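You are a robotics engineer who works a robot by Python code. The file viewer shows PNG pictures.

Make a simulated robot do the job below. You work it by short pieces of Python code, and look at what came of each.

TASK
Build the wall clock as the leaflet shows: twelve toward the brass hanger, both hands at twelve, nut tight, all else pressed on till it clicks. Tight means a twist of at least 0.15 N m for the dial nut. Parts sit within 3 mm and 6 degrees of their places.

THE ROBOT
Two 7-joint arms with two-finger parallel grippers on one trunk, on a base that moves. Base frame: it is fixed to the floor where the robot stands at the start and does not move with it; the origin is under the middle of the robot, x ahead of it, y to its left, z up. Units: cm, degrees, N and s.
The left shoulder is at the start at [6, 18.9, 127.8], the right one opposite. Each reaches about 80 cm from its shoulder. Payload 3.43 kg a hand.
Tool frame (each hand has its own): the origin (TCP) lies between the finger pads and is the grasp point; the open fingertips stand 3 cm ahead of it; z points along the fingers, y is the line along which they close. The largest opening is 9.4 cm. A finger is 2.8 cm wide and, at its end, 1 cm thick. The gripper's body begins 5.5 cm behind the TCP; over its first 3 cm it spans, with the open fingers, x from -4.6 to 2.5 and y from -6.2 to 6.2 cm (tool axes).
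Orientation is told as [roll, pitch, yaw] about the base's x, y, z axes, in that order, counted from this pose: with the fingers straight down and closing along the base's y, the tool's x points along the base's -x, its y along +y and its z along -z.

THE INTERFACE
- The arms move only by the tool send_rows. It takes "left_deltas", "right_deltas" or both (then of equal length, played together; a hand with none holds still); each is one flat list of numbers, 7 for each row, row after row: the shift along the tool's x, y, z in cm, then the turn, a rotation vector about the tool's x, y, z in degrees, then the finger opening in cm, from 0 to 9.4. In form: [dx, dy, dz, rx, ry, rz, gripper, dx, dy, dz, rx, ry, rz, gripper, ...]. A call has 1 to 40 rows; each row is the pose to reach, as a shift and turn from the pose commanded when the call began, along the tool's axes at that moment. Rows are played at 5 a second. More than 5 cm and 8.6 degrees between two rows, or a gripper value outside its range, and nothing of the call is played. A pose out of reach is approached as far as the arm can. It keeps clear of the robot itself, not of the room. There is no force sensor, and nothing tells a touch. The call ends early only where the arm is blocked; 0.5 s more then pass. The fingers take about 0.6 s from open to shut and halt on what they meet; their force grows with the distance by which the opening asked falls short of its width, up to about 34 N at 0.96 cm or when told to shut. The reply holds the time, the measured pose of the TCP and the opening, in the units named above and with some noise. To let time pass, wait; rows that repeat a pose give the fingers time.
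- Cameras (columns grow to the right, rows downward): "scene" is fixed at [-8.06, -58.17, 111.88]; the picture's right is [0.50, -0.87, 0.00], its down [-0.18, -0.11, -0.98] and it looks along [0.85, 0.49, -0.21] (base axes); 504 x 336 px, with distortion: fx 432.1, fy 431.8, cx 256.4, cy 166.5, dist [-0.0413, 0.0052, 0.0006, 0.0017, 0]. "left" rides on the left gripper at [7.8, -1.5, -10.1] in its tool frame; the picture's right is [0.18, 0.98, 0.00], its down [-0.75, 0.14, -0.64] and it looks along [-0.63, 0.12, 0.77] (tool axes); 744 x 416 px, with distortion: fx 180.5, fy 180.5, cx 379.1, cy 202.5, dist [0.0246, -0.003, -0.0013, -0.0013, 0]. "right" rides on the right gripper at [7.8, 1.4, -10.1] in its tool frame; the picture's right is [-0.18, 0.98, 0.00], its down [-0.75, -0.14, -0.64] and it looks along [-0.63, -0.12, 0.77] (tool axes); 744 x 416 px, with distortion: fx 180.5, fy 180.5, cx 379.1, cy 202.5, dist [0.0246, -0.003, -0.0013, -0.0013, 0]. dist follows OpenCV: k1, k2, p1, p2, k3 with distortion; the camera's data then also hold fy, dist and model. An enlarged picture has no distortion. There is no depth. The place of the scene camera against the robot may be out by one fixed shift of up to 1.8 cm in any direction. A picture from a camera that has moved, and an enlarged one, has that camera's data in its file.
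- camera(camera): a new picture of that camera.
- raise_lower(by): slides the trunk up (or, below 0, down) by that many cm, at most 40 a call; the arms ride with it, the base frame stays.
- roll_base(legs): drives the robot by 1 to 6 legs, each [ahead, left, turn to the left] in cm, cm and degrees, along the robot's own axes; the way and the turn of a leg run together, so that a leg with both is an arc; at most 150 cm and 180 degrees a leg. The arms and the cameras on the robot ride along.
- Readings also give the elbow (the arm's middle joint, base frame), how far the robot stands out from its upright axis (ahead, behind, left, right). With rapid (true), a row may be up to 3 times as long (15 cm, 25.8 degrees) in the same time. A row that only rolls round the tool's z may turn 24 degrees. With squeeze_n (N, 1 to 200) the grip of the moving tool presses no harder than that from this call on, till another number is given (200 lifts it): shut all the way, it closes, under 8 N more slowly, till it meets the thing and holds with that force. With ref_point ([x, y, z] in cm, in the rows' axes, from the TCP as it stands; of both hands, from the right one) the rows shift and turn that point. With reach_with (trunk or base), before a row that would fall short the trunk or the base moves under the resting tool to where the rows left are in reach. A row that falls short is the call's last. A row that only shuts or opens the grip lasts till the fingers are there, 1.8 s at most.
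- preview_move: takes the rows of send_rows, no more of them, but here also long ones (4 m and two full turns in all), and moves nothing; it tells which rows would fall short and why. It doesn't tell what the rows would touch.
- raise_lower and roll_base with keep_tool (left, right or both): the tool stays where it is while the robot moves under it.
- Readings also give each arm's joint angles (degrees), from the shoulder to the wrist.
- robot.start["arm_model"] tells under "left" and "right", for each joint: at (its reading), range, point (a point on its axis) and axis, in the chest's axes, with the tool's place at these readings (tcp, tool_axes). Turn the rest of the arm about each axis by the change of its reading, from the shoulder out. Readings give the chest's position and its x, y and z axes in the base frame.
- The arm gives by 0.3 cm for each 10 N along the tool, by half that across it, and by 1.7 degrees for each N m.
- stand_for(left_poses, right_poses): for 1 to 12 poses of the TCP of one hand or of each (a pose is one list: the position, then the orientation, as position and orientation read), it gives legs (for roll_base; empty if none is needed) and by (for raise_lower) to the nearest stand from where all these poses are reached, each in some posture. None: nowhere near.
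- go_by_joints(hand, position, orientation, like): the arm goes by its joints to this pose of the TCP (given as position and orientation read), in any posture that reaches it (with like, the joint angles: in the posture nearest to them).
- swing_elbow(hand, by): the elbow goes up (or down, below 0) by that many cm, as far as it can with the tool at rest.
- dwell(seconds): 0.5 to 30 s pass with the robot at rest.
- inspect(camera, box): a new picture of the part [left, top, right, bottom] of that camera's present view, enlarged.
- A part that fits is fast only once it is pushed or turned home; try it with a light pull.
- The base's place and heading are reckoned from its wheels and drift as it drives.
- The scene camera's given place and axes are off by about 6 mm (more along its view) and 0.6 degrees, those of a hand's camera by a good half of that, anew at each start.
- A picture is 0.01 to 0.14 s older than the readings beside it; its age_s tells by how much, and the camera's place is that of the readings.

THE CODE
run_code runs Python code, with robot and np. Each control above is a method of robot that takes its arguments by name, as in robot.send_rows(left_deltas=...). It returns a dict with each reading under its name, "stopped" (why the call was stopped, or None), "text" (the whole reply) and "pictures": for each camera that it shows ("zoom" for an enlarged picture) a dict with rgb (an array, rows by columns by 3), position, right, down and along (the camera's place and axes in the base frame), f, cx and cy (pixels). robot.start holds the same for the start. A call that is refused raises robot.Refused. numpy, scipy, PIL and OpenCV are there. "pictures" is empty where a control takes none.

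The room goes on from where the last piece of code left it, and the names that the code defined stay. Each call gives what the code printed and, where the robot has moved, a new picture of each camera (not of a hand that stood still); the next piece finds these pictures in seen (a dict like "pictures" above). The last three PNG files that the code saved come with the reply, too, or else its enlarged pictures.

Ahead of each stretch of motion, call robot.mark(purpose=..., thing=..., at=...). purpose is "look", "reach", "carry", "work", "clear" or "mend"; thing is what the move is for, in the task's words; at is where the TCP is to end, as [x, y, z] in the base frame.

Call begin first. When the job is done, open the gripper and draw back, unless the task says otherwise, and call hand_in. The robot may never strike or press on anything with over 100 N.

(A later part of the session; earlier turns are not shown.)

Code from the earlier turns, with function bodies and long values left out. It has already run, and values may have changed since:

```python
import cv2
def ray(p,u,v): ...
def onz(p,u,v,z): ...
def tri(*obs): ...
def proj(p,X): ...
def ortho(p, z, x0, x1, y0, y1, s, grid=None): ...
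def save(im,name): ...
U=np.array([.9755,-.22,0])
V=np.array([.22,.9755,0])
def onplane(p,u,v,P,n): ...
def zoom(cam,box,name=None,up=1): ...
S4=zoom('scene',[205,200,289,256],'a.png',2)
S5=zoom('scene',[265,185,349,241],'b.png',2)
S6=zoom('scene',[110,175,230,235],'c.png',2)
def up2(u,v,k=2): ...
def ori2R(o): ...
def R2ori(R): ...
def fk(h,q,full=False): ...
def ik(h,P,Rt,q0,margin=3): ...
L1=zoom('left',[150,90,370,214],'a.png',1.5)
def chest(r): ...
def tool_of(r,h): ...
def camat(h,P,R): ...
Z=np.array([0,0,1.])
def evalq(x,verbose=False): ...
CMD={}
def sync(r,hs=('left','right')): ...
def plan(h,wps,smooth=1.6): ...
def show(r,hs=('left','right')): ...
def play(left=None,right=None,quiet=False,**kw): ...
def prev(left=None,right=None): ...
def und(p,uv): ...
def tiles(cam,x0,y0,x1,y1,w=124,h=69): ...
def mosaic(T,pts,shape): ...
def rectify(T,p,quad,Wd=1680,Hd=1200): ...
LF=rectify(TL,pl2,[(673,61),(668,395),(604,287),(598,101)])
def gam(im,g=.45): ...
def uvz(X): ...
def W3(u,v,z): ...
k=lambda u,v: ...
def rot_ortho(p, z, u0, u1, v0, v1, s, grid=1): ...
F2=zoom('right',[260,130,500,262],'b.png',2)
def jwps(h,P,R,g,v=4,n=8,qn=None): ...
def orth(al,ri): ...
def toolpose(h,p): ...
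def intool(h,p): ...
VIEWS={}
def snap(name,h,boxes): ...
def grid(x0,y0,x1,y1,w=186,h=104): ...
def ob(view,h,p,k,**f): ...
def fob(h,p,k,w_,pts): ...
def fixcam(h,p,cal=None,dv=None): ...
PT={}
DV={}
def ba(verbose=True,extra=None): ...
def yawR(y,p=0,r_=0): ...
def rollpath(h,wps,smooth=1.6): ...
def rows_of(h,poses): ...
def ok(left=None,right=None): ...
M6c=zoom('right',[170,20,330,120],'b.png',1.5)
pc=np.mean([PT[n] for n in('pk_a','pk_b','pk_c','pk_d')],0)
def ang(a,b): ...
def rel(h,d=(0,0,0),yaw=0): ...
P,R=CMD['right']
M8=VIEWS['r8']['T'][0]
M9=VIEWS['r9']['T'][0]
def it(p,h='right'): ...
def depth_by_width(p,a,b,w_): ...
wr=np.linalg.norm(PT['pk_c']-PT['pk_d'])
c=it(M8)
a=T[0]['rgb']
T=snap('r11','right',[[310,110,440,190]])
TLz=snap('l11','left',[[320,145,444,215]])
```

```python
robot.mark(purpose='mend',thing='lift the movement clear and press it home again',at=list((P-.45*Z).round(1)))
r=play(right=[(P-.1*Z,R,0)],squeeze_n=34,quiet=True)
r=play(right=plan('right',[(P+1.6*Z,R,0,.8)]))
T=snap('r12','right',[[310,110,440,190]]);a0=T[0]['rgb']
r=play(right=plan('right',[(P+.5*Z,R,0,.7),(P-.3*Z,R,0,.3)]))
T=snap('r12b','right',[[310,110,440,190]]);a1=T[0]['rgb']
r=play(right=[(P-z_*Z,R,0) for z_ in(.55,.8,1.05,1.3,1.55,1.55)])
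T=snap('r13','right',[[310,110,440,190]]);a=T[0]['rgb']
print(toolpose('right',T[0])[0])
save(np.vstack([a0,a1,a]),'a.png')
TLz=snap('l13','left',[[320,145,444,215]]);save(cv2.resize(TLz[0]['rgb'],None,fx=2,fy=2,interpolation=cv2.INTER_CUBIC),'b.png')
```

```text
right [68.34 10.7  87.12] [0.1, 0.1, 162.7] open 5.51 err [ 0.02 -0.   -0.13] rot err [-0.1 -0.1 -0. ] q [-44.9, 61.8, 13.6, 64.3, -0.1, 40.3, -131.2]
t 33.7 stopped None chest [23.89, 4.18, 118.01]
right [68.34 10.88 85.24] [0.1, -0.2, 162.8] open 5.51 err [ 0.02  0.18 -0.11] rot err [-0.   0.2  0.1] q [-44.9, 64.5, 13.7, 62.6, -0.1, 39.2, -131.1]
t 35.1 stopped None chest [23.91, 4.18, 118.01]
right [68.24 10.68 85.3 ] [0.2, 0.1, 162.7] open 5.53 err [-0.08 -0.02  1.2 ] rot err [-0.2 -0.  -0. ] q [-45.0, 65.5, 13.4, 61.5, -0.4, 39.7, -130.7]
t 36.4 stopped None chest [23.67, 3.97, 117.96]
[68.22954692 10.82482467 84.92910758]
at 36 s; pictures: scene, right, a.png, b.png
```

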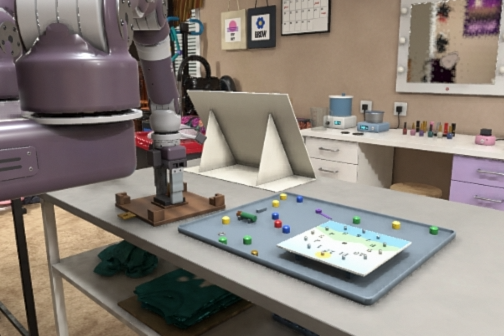

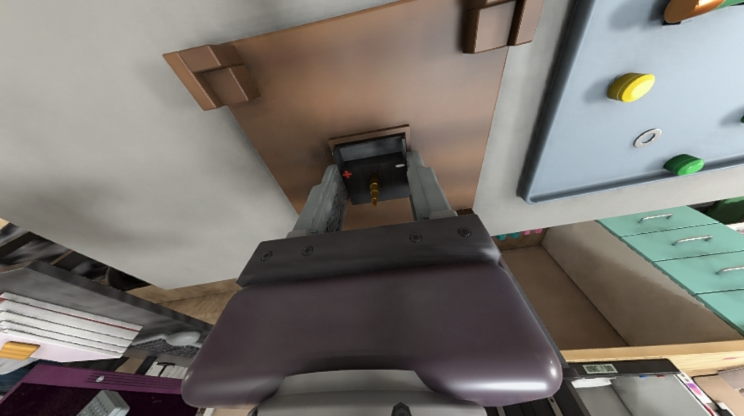

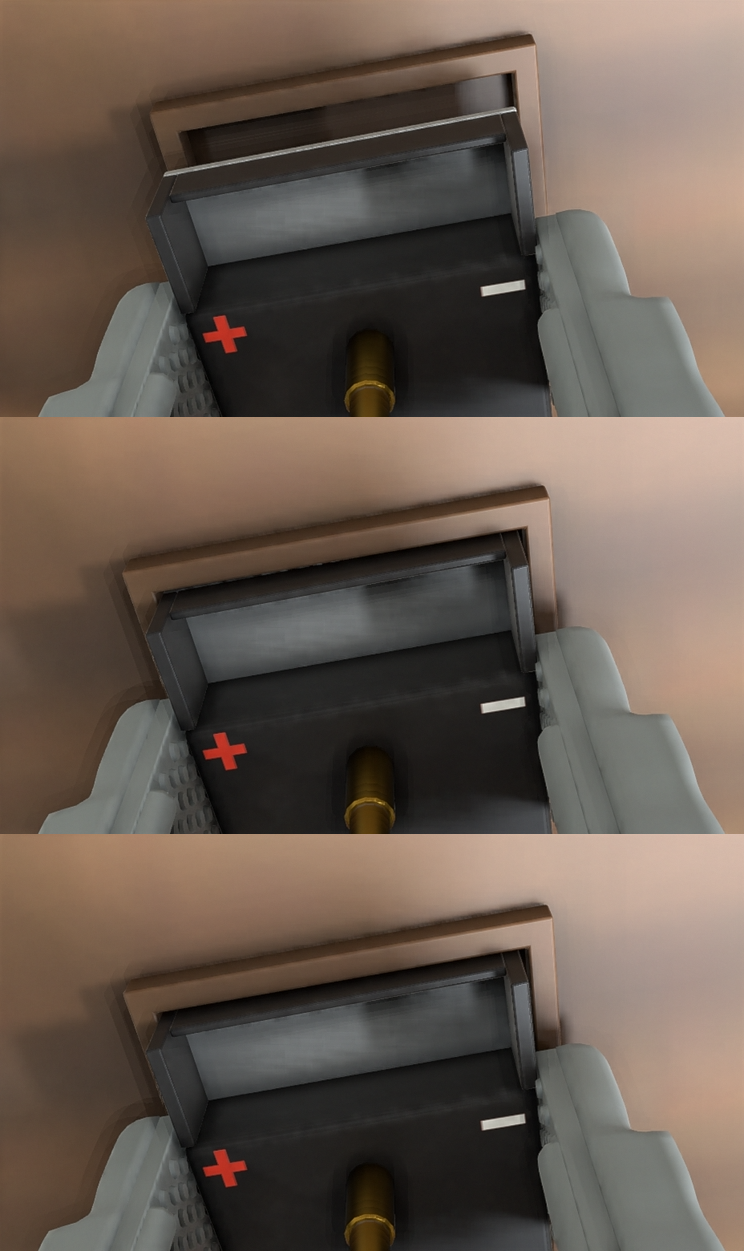

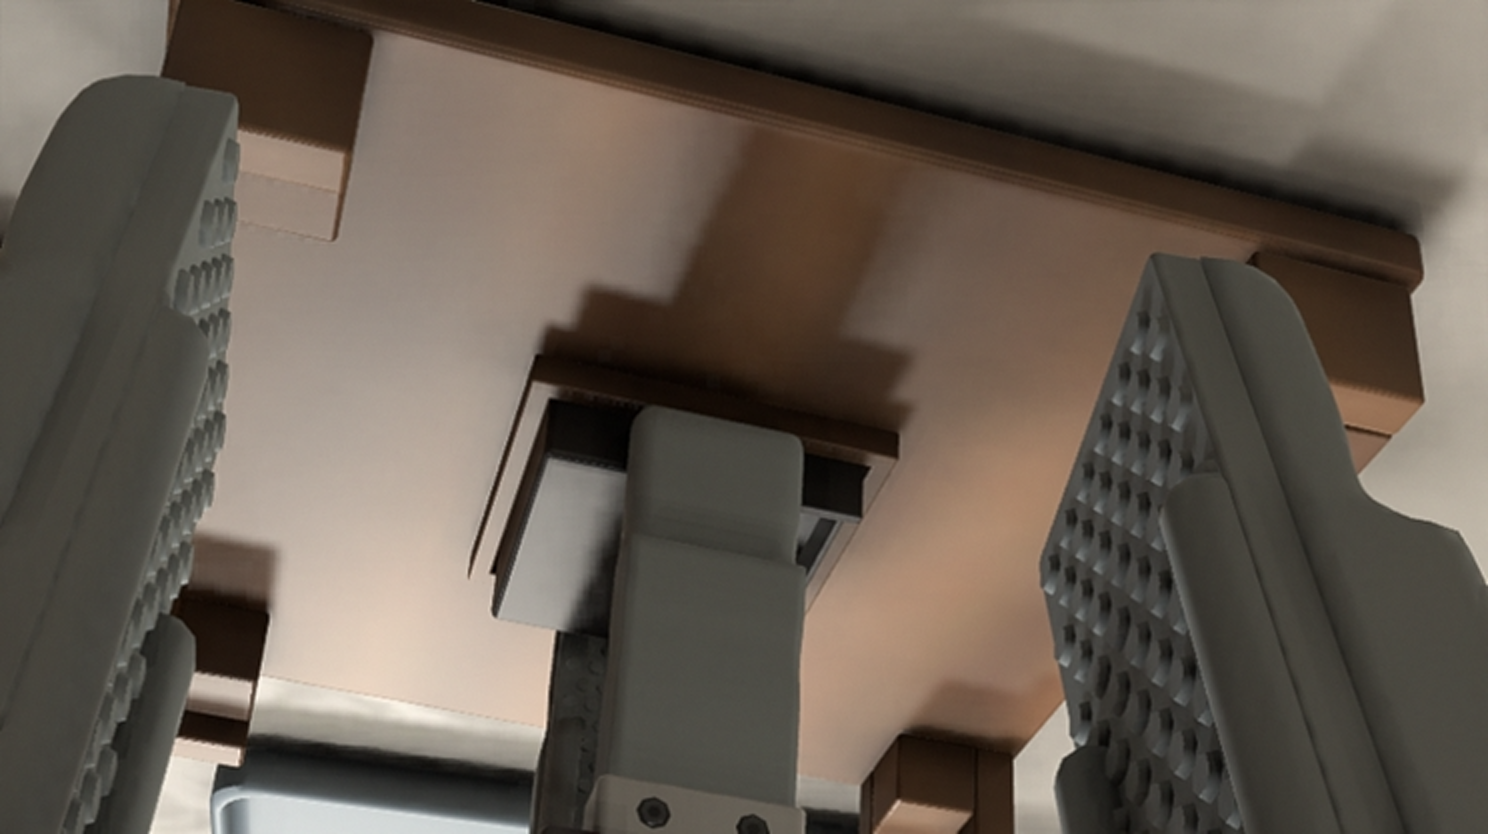

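```python
robot.mark(purpose='work',thing='light pull on the movement',at=list((P-.1*Z).round(1)))
r=play(right=[(P-1.*Z,R,0),(P-.5*Z,R,0)],quiet=True)
r=play(right=[(P-.42*Z,R,0),(P-.25*Z,R,0),(P-.08*Z,R,0)],squeeze_n=1.5)
T=snap('r14','right',[[310,110,440,190]]);save(np.vstack([a,T[0]['rgb']]),'a.png')
print(toolpose('right',T[0])[0])
TLz=snap('l14','left',[[320,145,444,215]]);save(cv2.resize(TLz[0]['rgb'],None,fx=2,fy=2,interpolation=cv2.INTER_CUBIC),'b.png')
```

```text
right [68.45 10.75 85.6 ] [0.1, -0.3, 162.6] open 5.57 err [0.13 0.05 0.03] rot err [-0.   0.3 -0.1] q [-44.8, 64.1, 13.8, 62.8, 0.2, 39.4, -131.3]
t 38.3 stopped None chest [24.02, 4.09, 117.97]
[68.25077213 10.76164482 85.55427228]
at 38 s; pictures: scene, right, a.png, b.png
```

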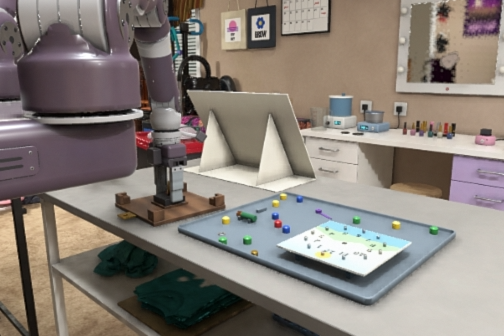

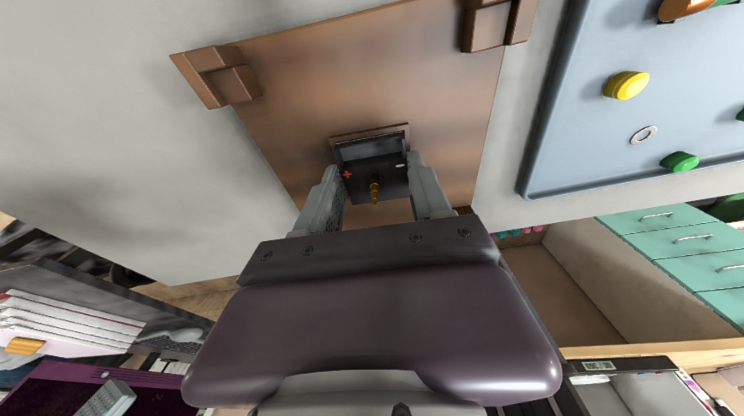

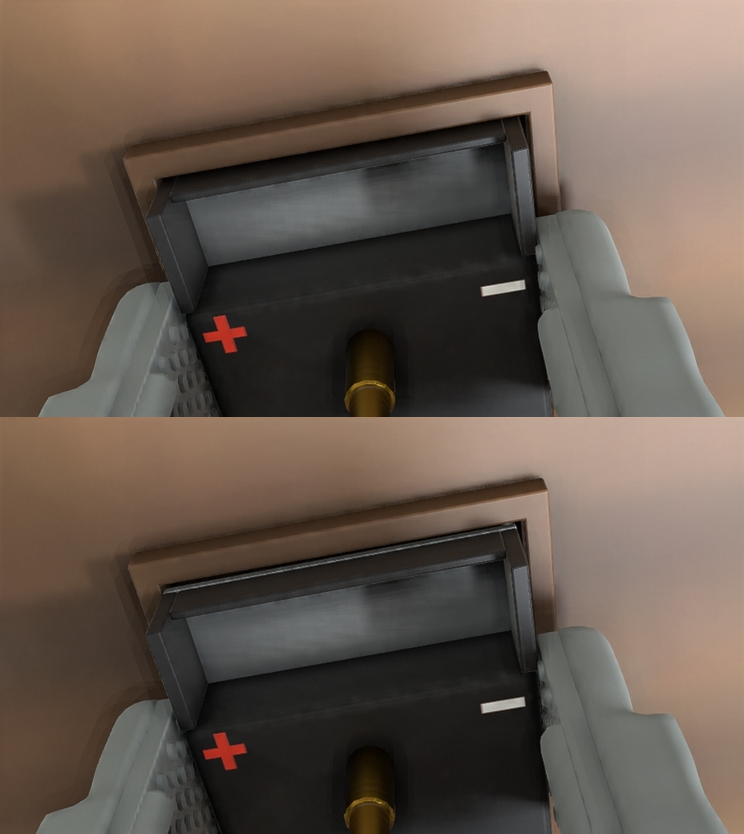

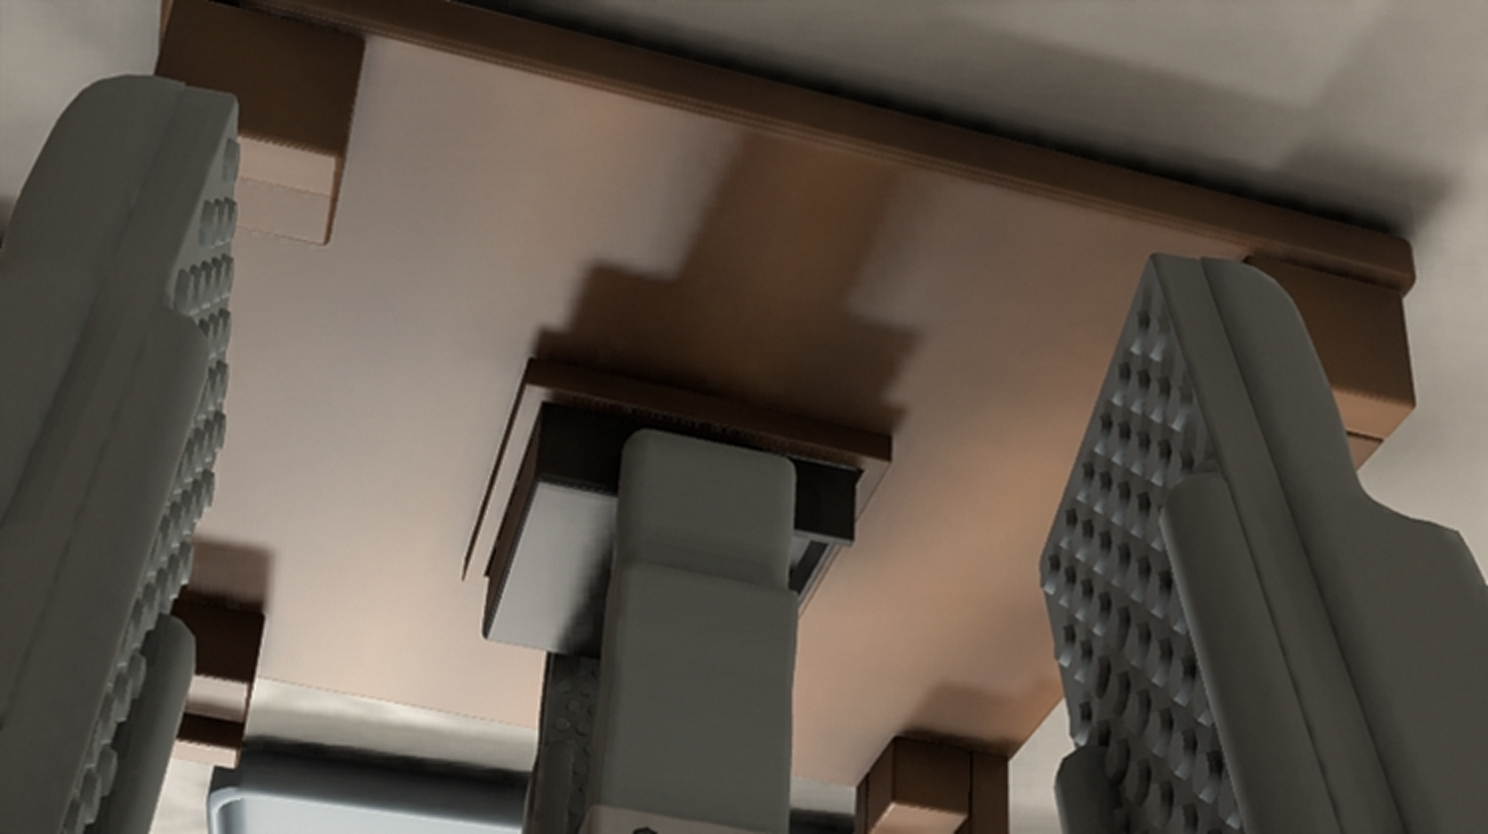

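```python
def cam(view,h,p): return fixcam(h,p,dv=DV.get(view))
led=tri((cam('r6','right',M6c),*k(617,435)),(cam('s','scene',S6),*up2(580,181)));print('ledge c',led)
print('floor c',tri((cam('r6','right',M6c),*k(679,414)),(cam('s','scene',S6),*up2(581,226))))
N13=VIEWS['l13']['T'][0];M13=VIEWS['r13']['T'][0]
print('mov top corner',tri((cam('x','left',N13),*up2(861,520)),(cam('x','right',M13),147,1051-834)), 'rim', tri((cam('x','left',N13),*up2(897,457)),(cam('x','right',M13),124,993-834)))
save(cv2.resize(LF[190:560,470:1310],None,fx=2,fy=2,interpolation=cv2.INTER_CUBIC),'a.png')
z=zoom('scene',[125,170,209,226],'b.png',2)
```

```text
ledge c (array([76.83, 15.08, 82.73]), [0.06, 0.06])
floor c (array([76.76, 15.02, 81.28]), [0.03, 0.03])
mov top corner (array([71.72, 12.49, 82.9 ]), [0.04, 0.04]) rim (array([72.3 , 12.74, 81.73]), [0.03, 0.03])
at 38 s; pictures: a.png, b.png
```

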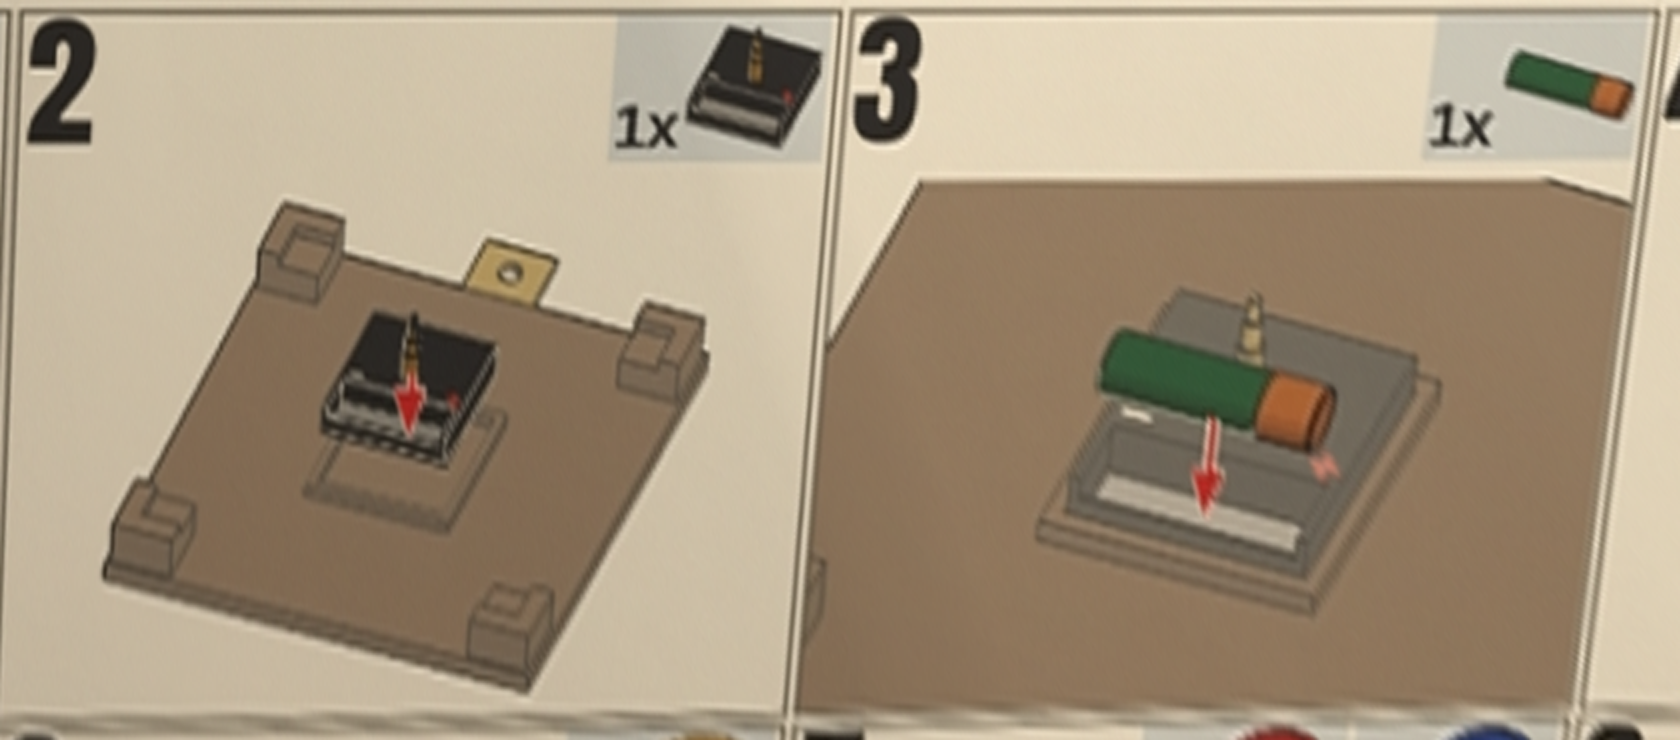

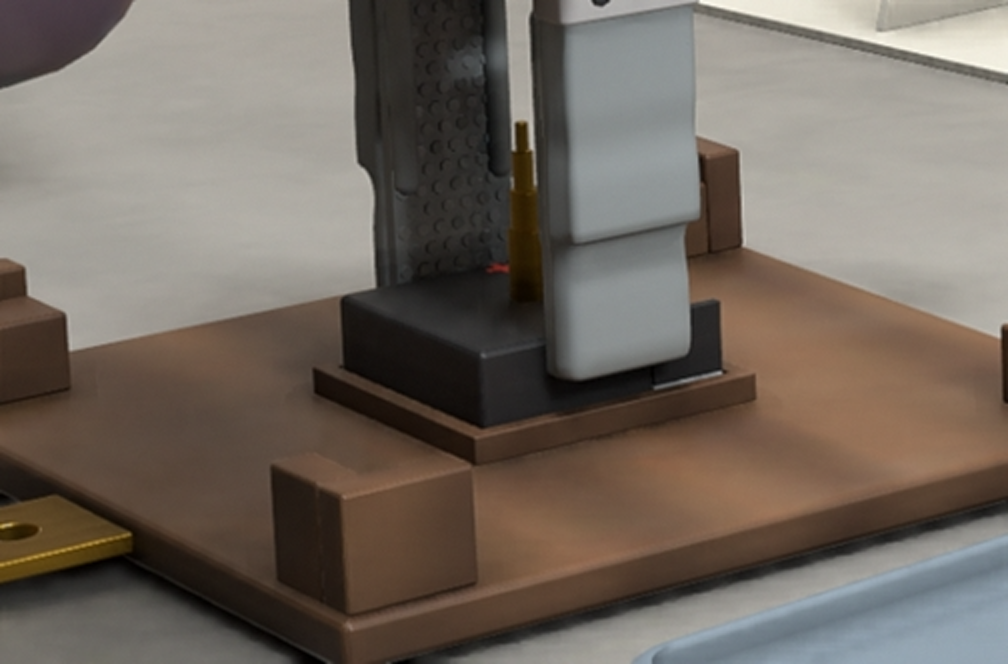

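```python
SC14=z
robot.mark(purpose='work',thing='seat the movement',at=list((P-.5*Z).round(1)))
r=play(right=[(P-.3*Z,R,0),(P-.5*Z,R,0),(P-.62*Z,R,0)],squeeze_n=34)
SC15=zoom('scene',[125,170,209,226])
def crop(p,x0,y0,x1,y1,s,g=1.):
    im=cv2.resize(p['rgb'][y0:y1,x0:x1],None,fx=s,fy=s,interpolation=cv2.INTER_CUBIC)
    return gam(im,g) if g!=1 else im
save(np.vstack([crop(SC14,145,135,390,240,6,.7),crop(SC15,145,135,390,240,6,.7)]),'a.png')
save(np.hstack([crop(S5,135,165,290,280,6,.6),crop(SC15,0,115,60,230,6,.7)]),'b.png')
```

```text
right [68.35 10.71 85.17] [0.2, -0.3, 162.6] open 5.48 err [0.03 0.01 0.14] rot err [-0.1  0.3 -0.1] q [-44.9, 65.0, 13.7, 62.0, 0.0, 39.5, -131.0]
t 39.0 stopped None chest [23.85, 4.16, 117.96]
at 39 s; pictures: scene, right, a.png, b.png
```

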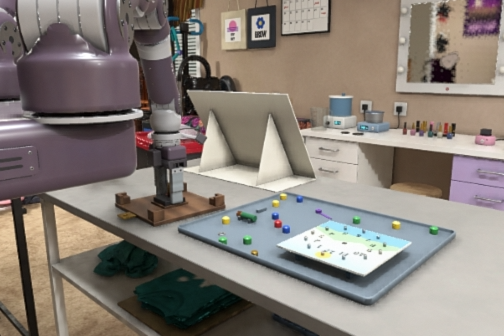

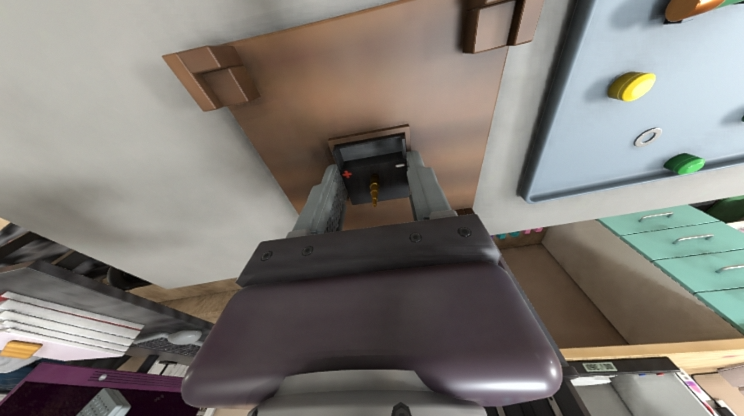

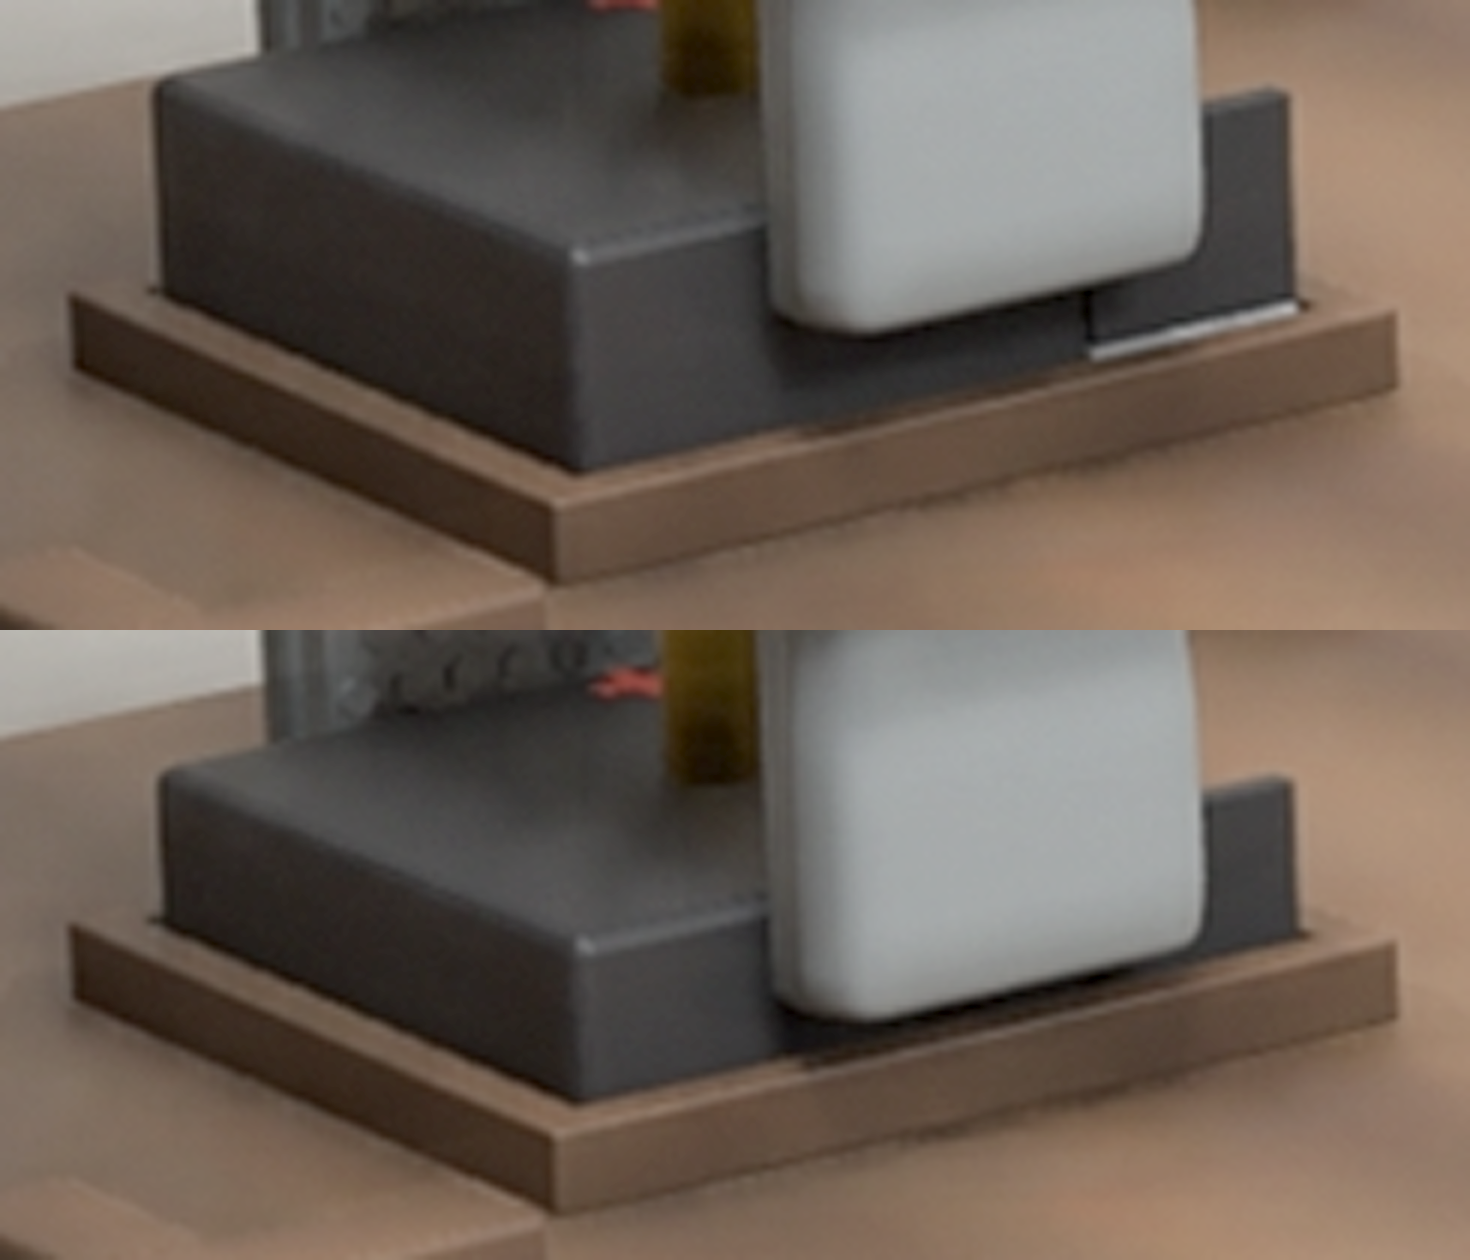

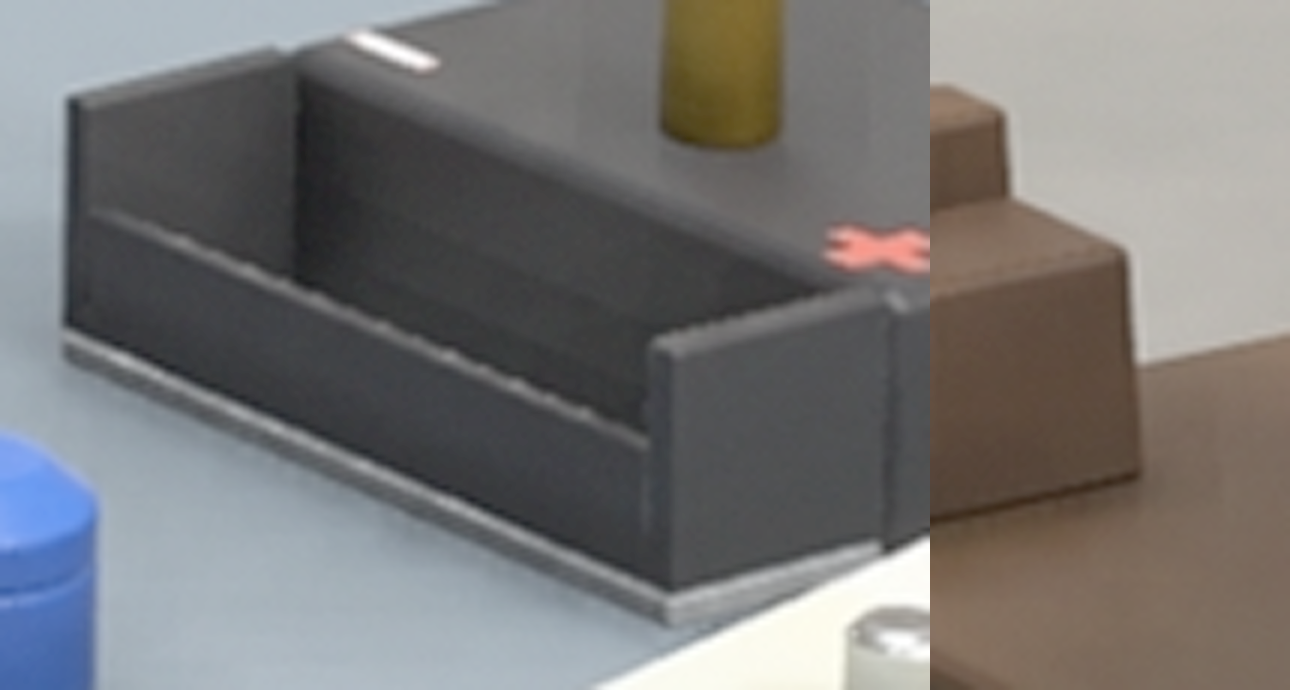

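```python
B1=zoom('right',[620,0,744,69],'a.png',2)
save(cv2.resize(S4['rgb'][40:160,170:330],None,fx=8,fy=8,interpolation=cv2.INTER_CUBIC),'b.png')
cl=cam('l1','left',L1);cr=cam('r1','right',F2)
save(np.hstack([rot_ortho(cl,81.55,66,73,0,9,80),rot_ortho(cr,81.55,66,73,0,9,80)]),'c.png')
```

```text
at 39 s; pictures: a.png, b.png, c.png
```

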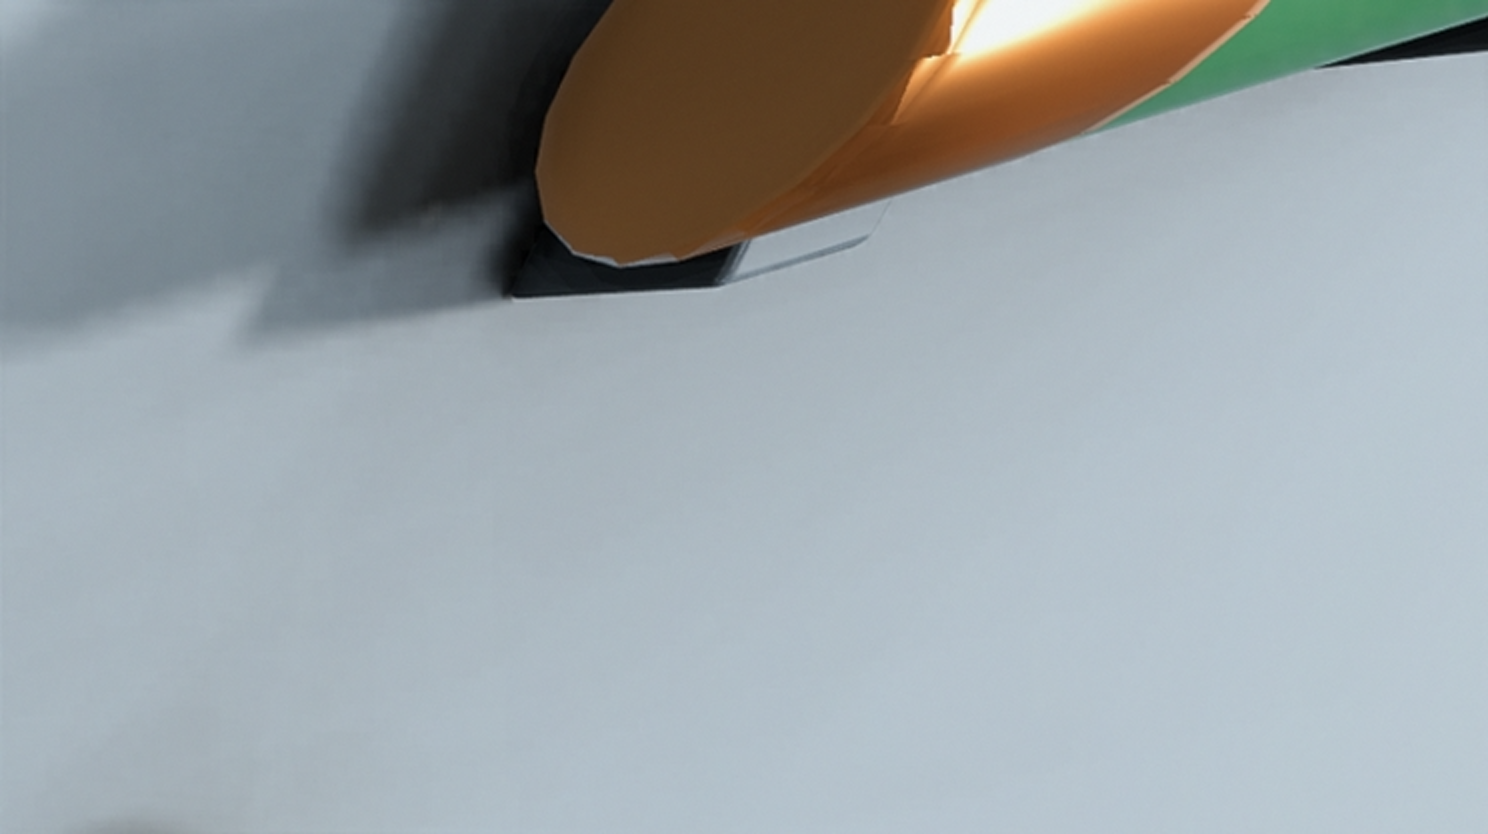

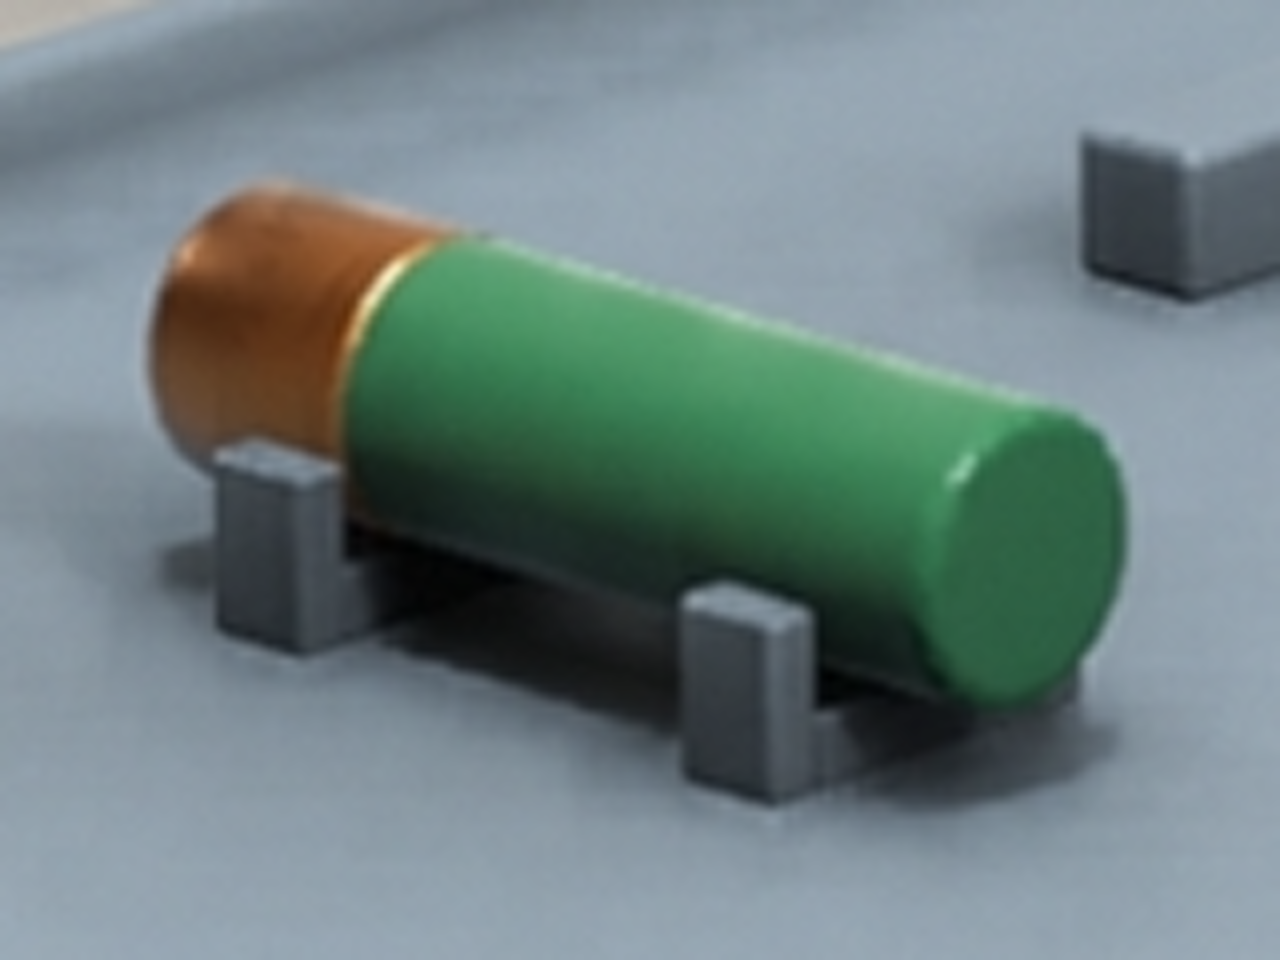

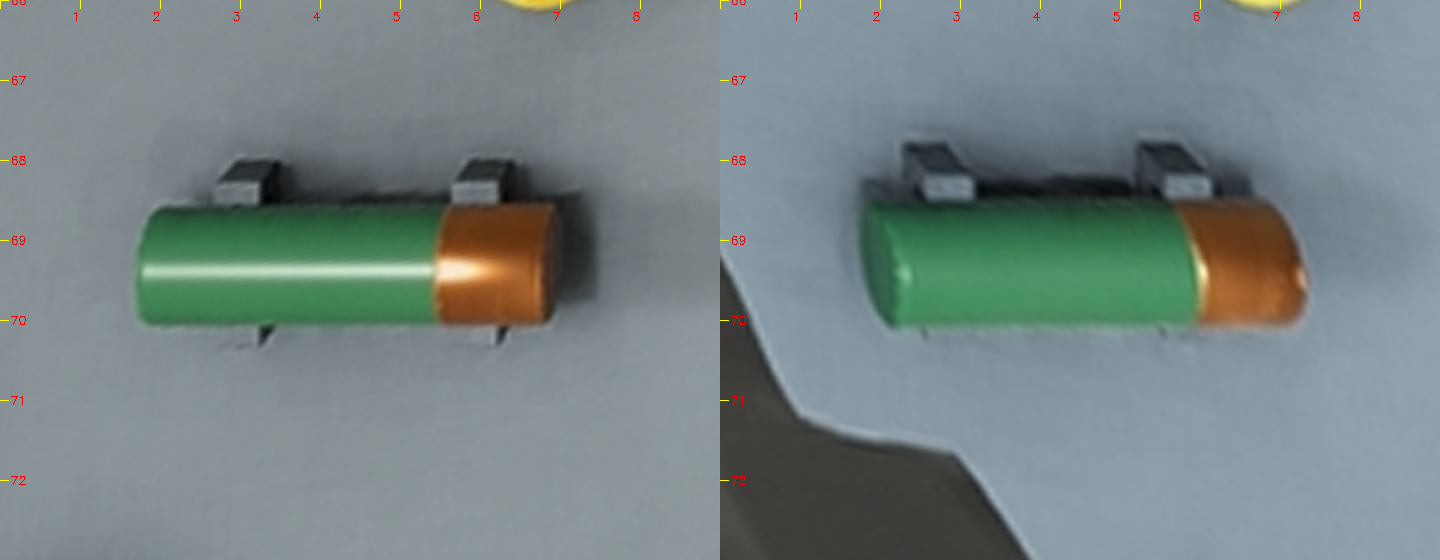

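```python
c=it(M9)
print('body edge',onz(c,*up2(365,648),1.98).round(2),onz(c,*up2(1080,525),1.98).round(2),'low wall',onz(c,*up2(333,418),2.6).round(2),onz(c,*up2(1013,296),2.6).round(2),'floor/body',onz(c,*up2(409,546),3.5).round(2),onz(c,*up2(1027,440),3.5).round(2),'end walls',onz(c,*up2(307,447),1.98).round(2),onz(c,*up2(1031,315),1.98).round(2))
P,R=CMD['right']
bat=W3(69.3,4.45,84.75);Rb=yawR(167.3)
robot.mark(purpose='clear',thing='the movement',at=list((P+5*Z).round(1)))
r=play(right=[(P+.12*Z,R,6.5)],squeeze_n=20,quiet=True)
pR=plan('right',[(P+2*Z,R,6.5,2),(P+5.6*Z+1.8*U,R,6.5,3),(bat+6.2*Z+4*V,Rb,6.5,4),(bat+3.2*Z,Rb,6.5,2.5)])
if ok(right=pR):
    robot.mark(purpose='reach',thing='the battery',at=list(bat.round(1)))
    r=play(right=pR)
    T=snap('r16','right',[[300,100,460,190]]+grid(130,0,620,240));save(cv2.resize(T[0]['rgb'],None,fx=2,fy=2,interpolation=cv2.INTER_CUBIC),'a.png')
    TLz=snap('l16','left',[[320,145,444,215]]);save(cv2.resize(TLz[0]['rgb'],None,fx=2,fy=2,interpolation=cv2.INTER_CUBIC),'b.png')
    save(rot_ortho(fixcam('right',T[0]),81.6,66,73,0,9,80),'c.png')
```

```text
body edge [ 1.13 -2.7   1.98] [1.16 2.79 1.98] low wall [ 2.7  -2.52  2.6 ] [2.69 2.51 2.6 ] floor/body [ 1.17 -2.56  3.5 ] [1.16 2.56 3.5 ] end walls [ 2.78 -2.57  1.98] [2.79 2.59 1.98]
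right [ 68.65 -11.04  87.87] [-0.1, -0.3, 167.4] open 6.53 err [ 0.07 -0.13 -0.08] rot err [0.2 0.3 0.1] q [-19.3, 47.3, 23.1, 81.8, 0.4, 27.9, -161.9]
t 42.2 stopped None chest [23.98, 4.06, 118.01]
at 42 s; pictures: scene, right, a.png, b.png, c.png
```

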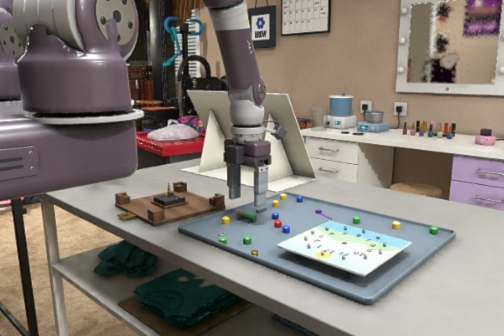

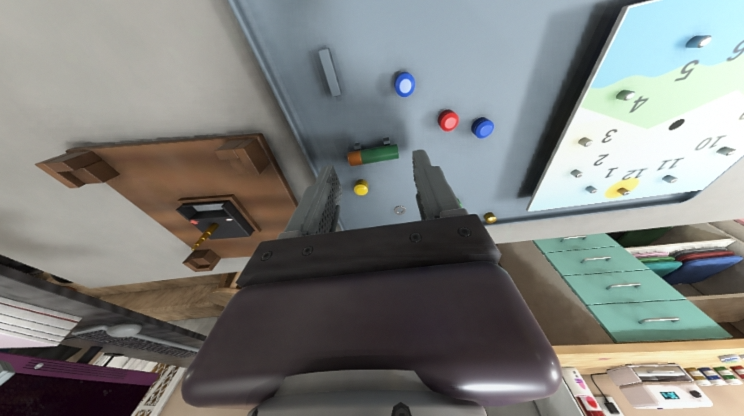

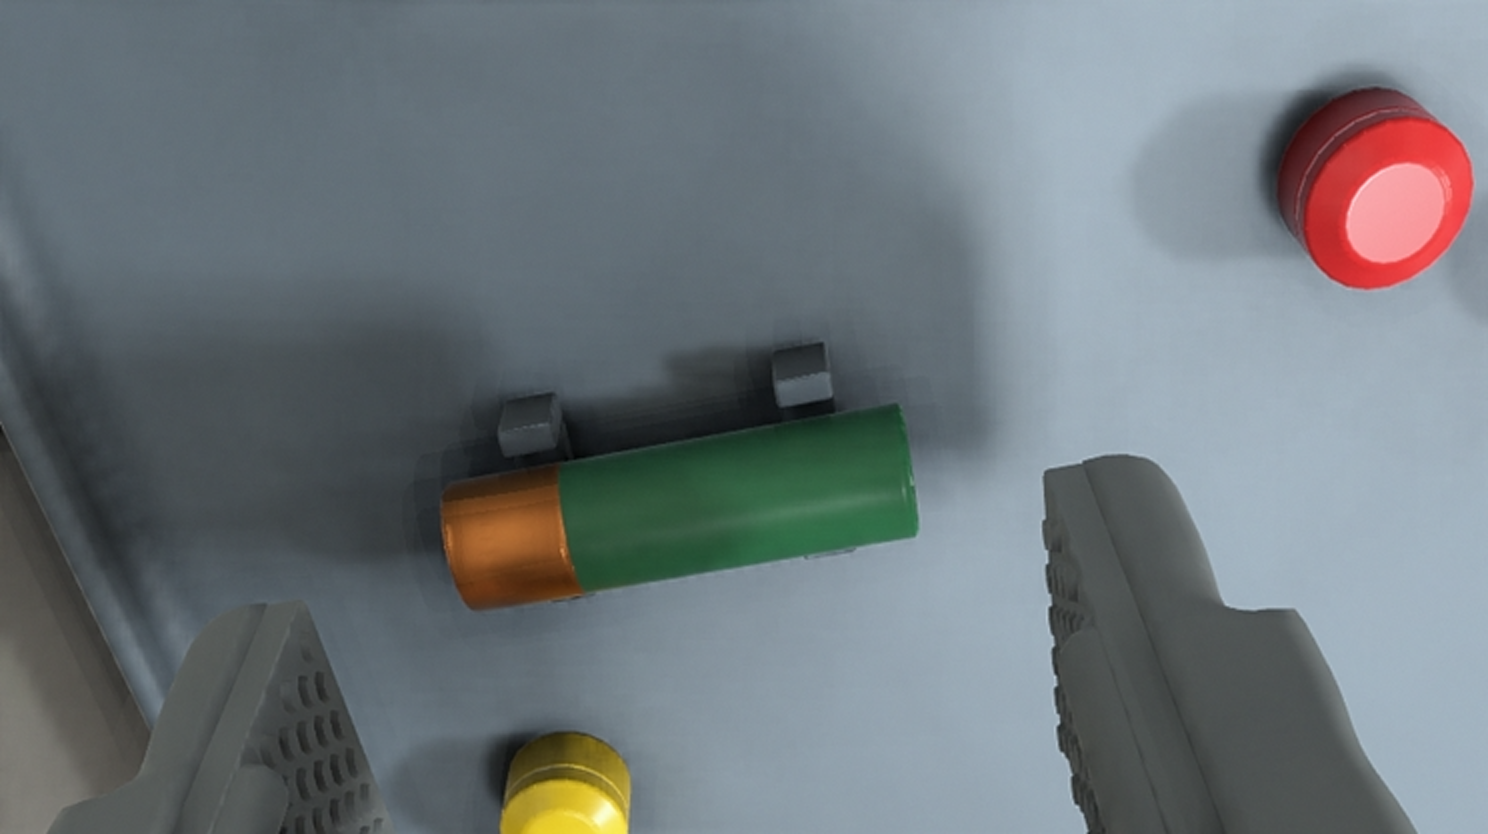

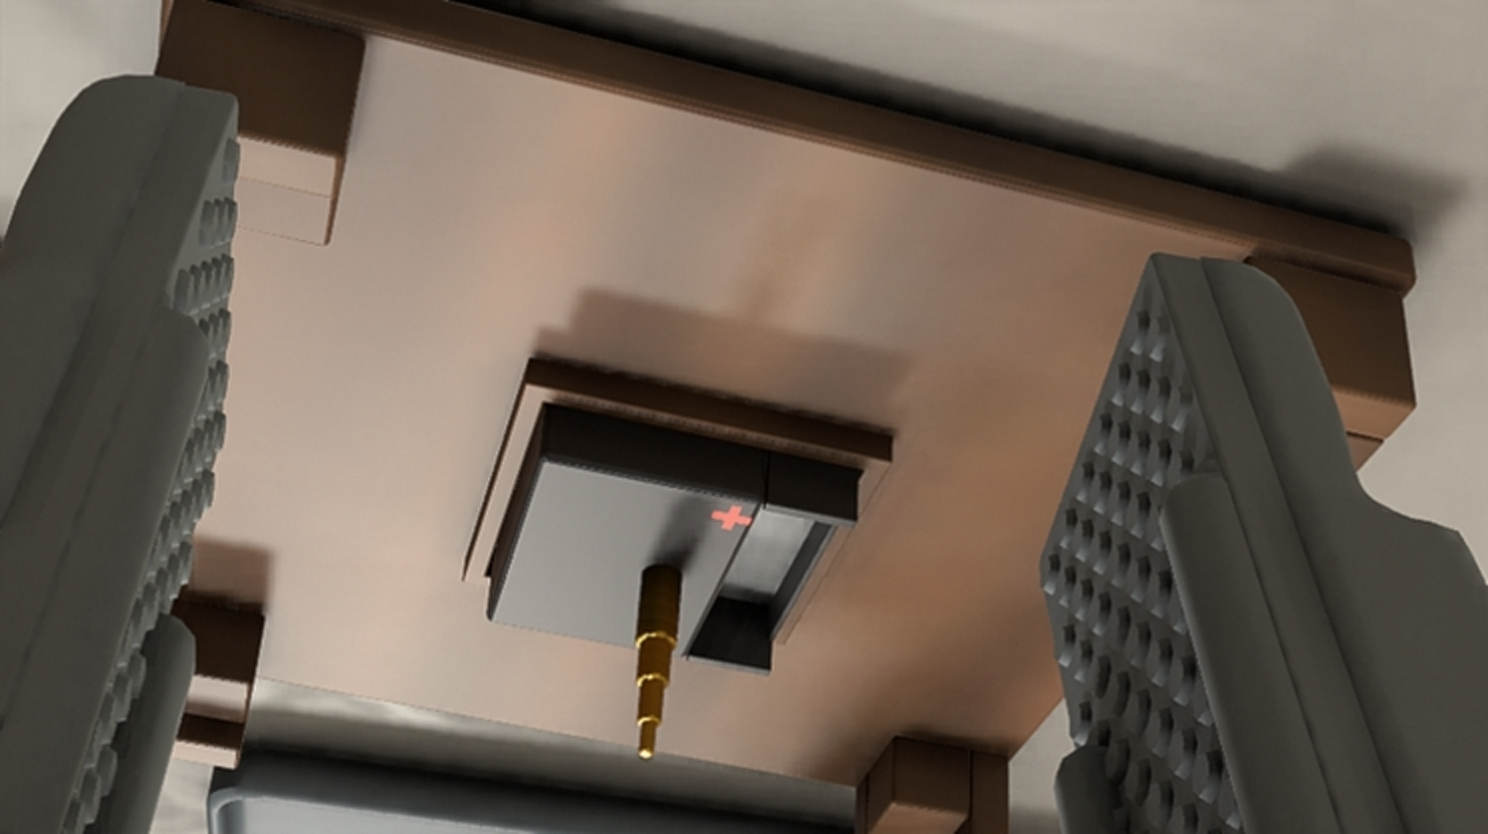

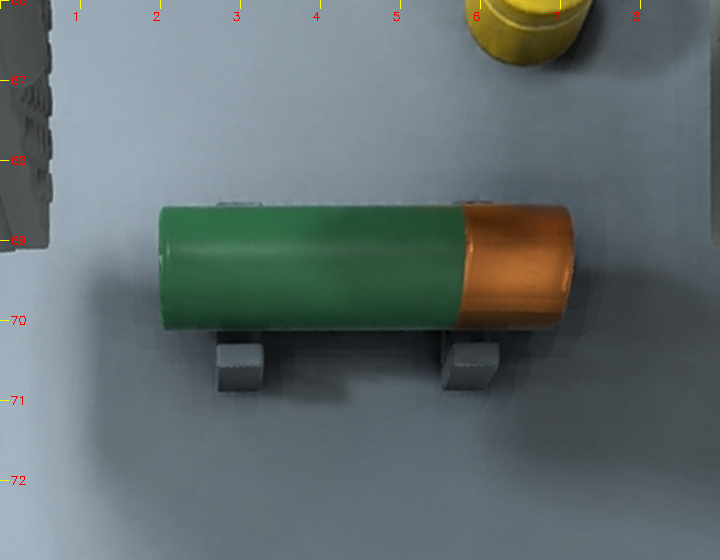

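```python
bat=W3(69.33,4.53,84.8)
r=play(right=plan('right',[(bat,Rb,6.0,1.6)]),quiet=True)
r=play(right=[(bat,Rb,0)],squeeze_n=12)
T=snap('r17','right',[[310,120,440,193]]);a0=T[0]['rgb']
CY=-17.6
cu=np.array([np.cos(np.radians(CY)),np.sin(np.radians(CY)),0]);cv=np.cross(Z,cu)
pc0=np.array([pc[0],pc[1],0]);bay=pc0+1.92*cu
Rbay=yawR(180+CY)
pR=plan('right',[(bat+3*Z,Rb,0,2),(bat+4.2*Z+6*V,Rb,0,4),(bay+89.6*Z-5*V+1.5*U,Rbay,0,4),(bay+89.2*Z+.8*U,Rbay,0,3),(bay+87.3*Z,Rbay,0,1.5)])
for p_ in pR: print(uvz(p_[0]),end=' ')
```

```text
right [ 68.47 -10.93  84.81] [-0.1, -0.1, 167.4] open 4.95 err [-0.16 -0.1   0.01] rot err [0.1 0.1 0.1] q [-19.5, 51.8, 23.9, 79.0, 0.6, 25.2, -161.7]
t 45.0 stopped None chest [23.96, 4.07, 118.01]
[69.33  4.53 85.39] [69.33  4.7  86.93] [69.33  6.6  88.17] [69.23 10.08 88.83] [68.77 13.66 89.19] [68.13 17.23 89.41] [67.57 20.55 89.5 ] [67.15 23.35 89.34] [66.72 25.   88.72] [66.26 25.23 87.71] [66.09 25.23 87.3 ]
at 45 s; pictures: scene, right, 167_zoom.png
```

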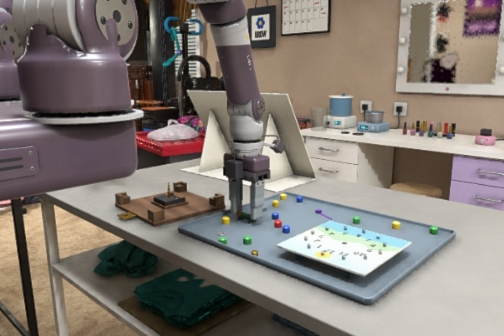

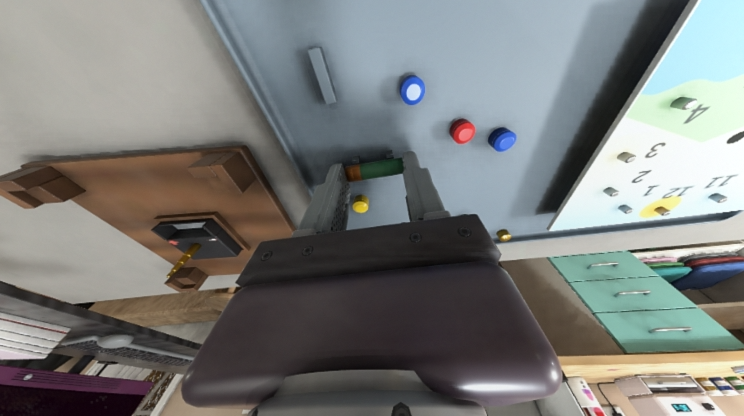

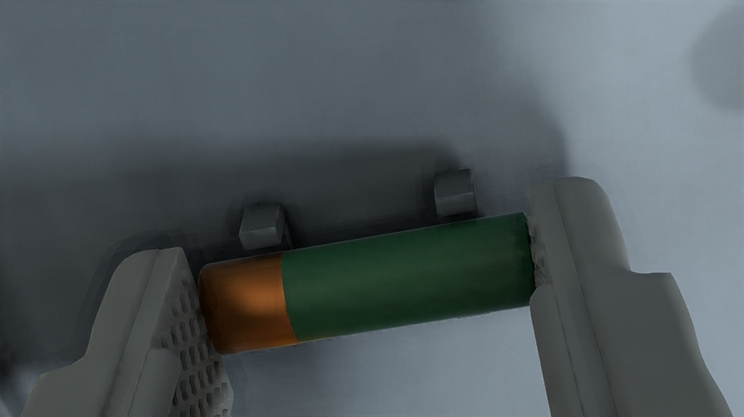

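```python
robot.mark(purpose='carry',thing='the battery',at=list((bay+86*Z).round(1)))
r=play(right=pR)
T=snap('r18','right',[[310,120,440,193]]);M18=T[0];save(cv2.resize(T[0]['rgb'],None,fx=2,fy=2,interpolation=cv2.INTER_CUBIC),'a.png')
TLz=snap('l18','left',[[320,145,444,215]]);save(cv2.resize(TLz[0]['rgb'],None,fx=2,fy=2,interpolation=cv2.INTER_CUBIC),'b.png')
```

```text
right [69.97 10.17 87.37] [0.2, -0.3, 162.6] open 4.95 err [-0.05  0.1   0.07] rot err [-0.1  0.3  0.2] q [-43.3, 63.7, 13.2, 59.7, 0.2, 43.5, -132.7]
t 47.7 stopped None chest [24.01, 4.13, 117.89]
at 48 s; pictures: scene, right, a.png, b.png
```

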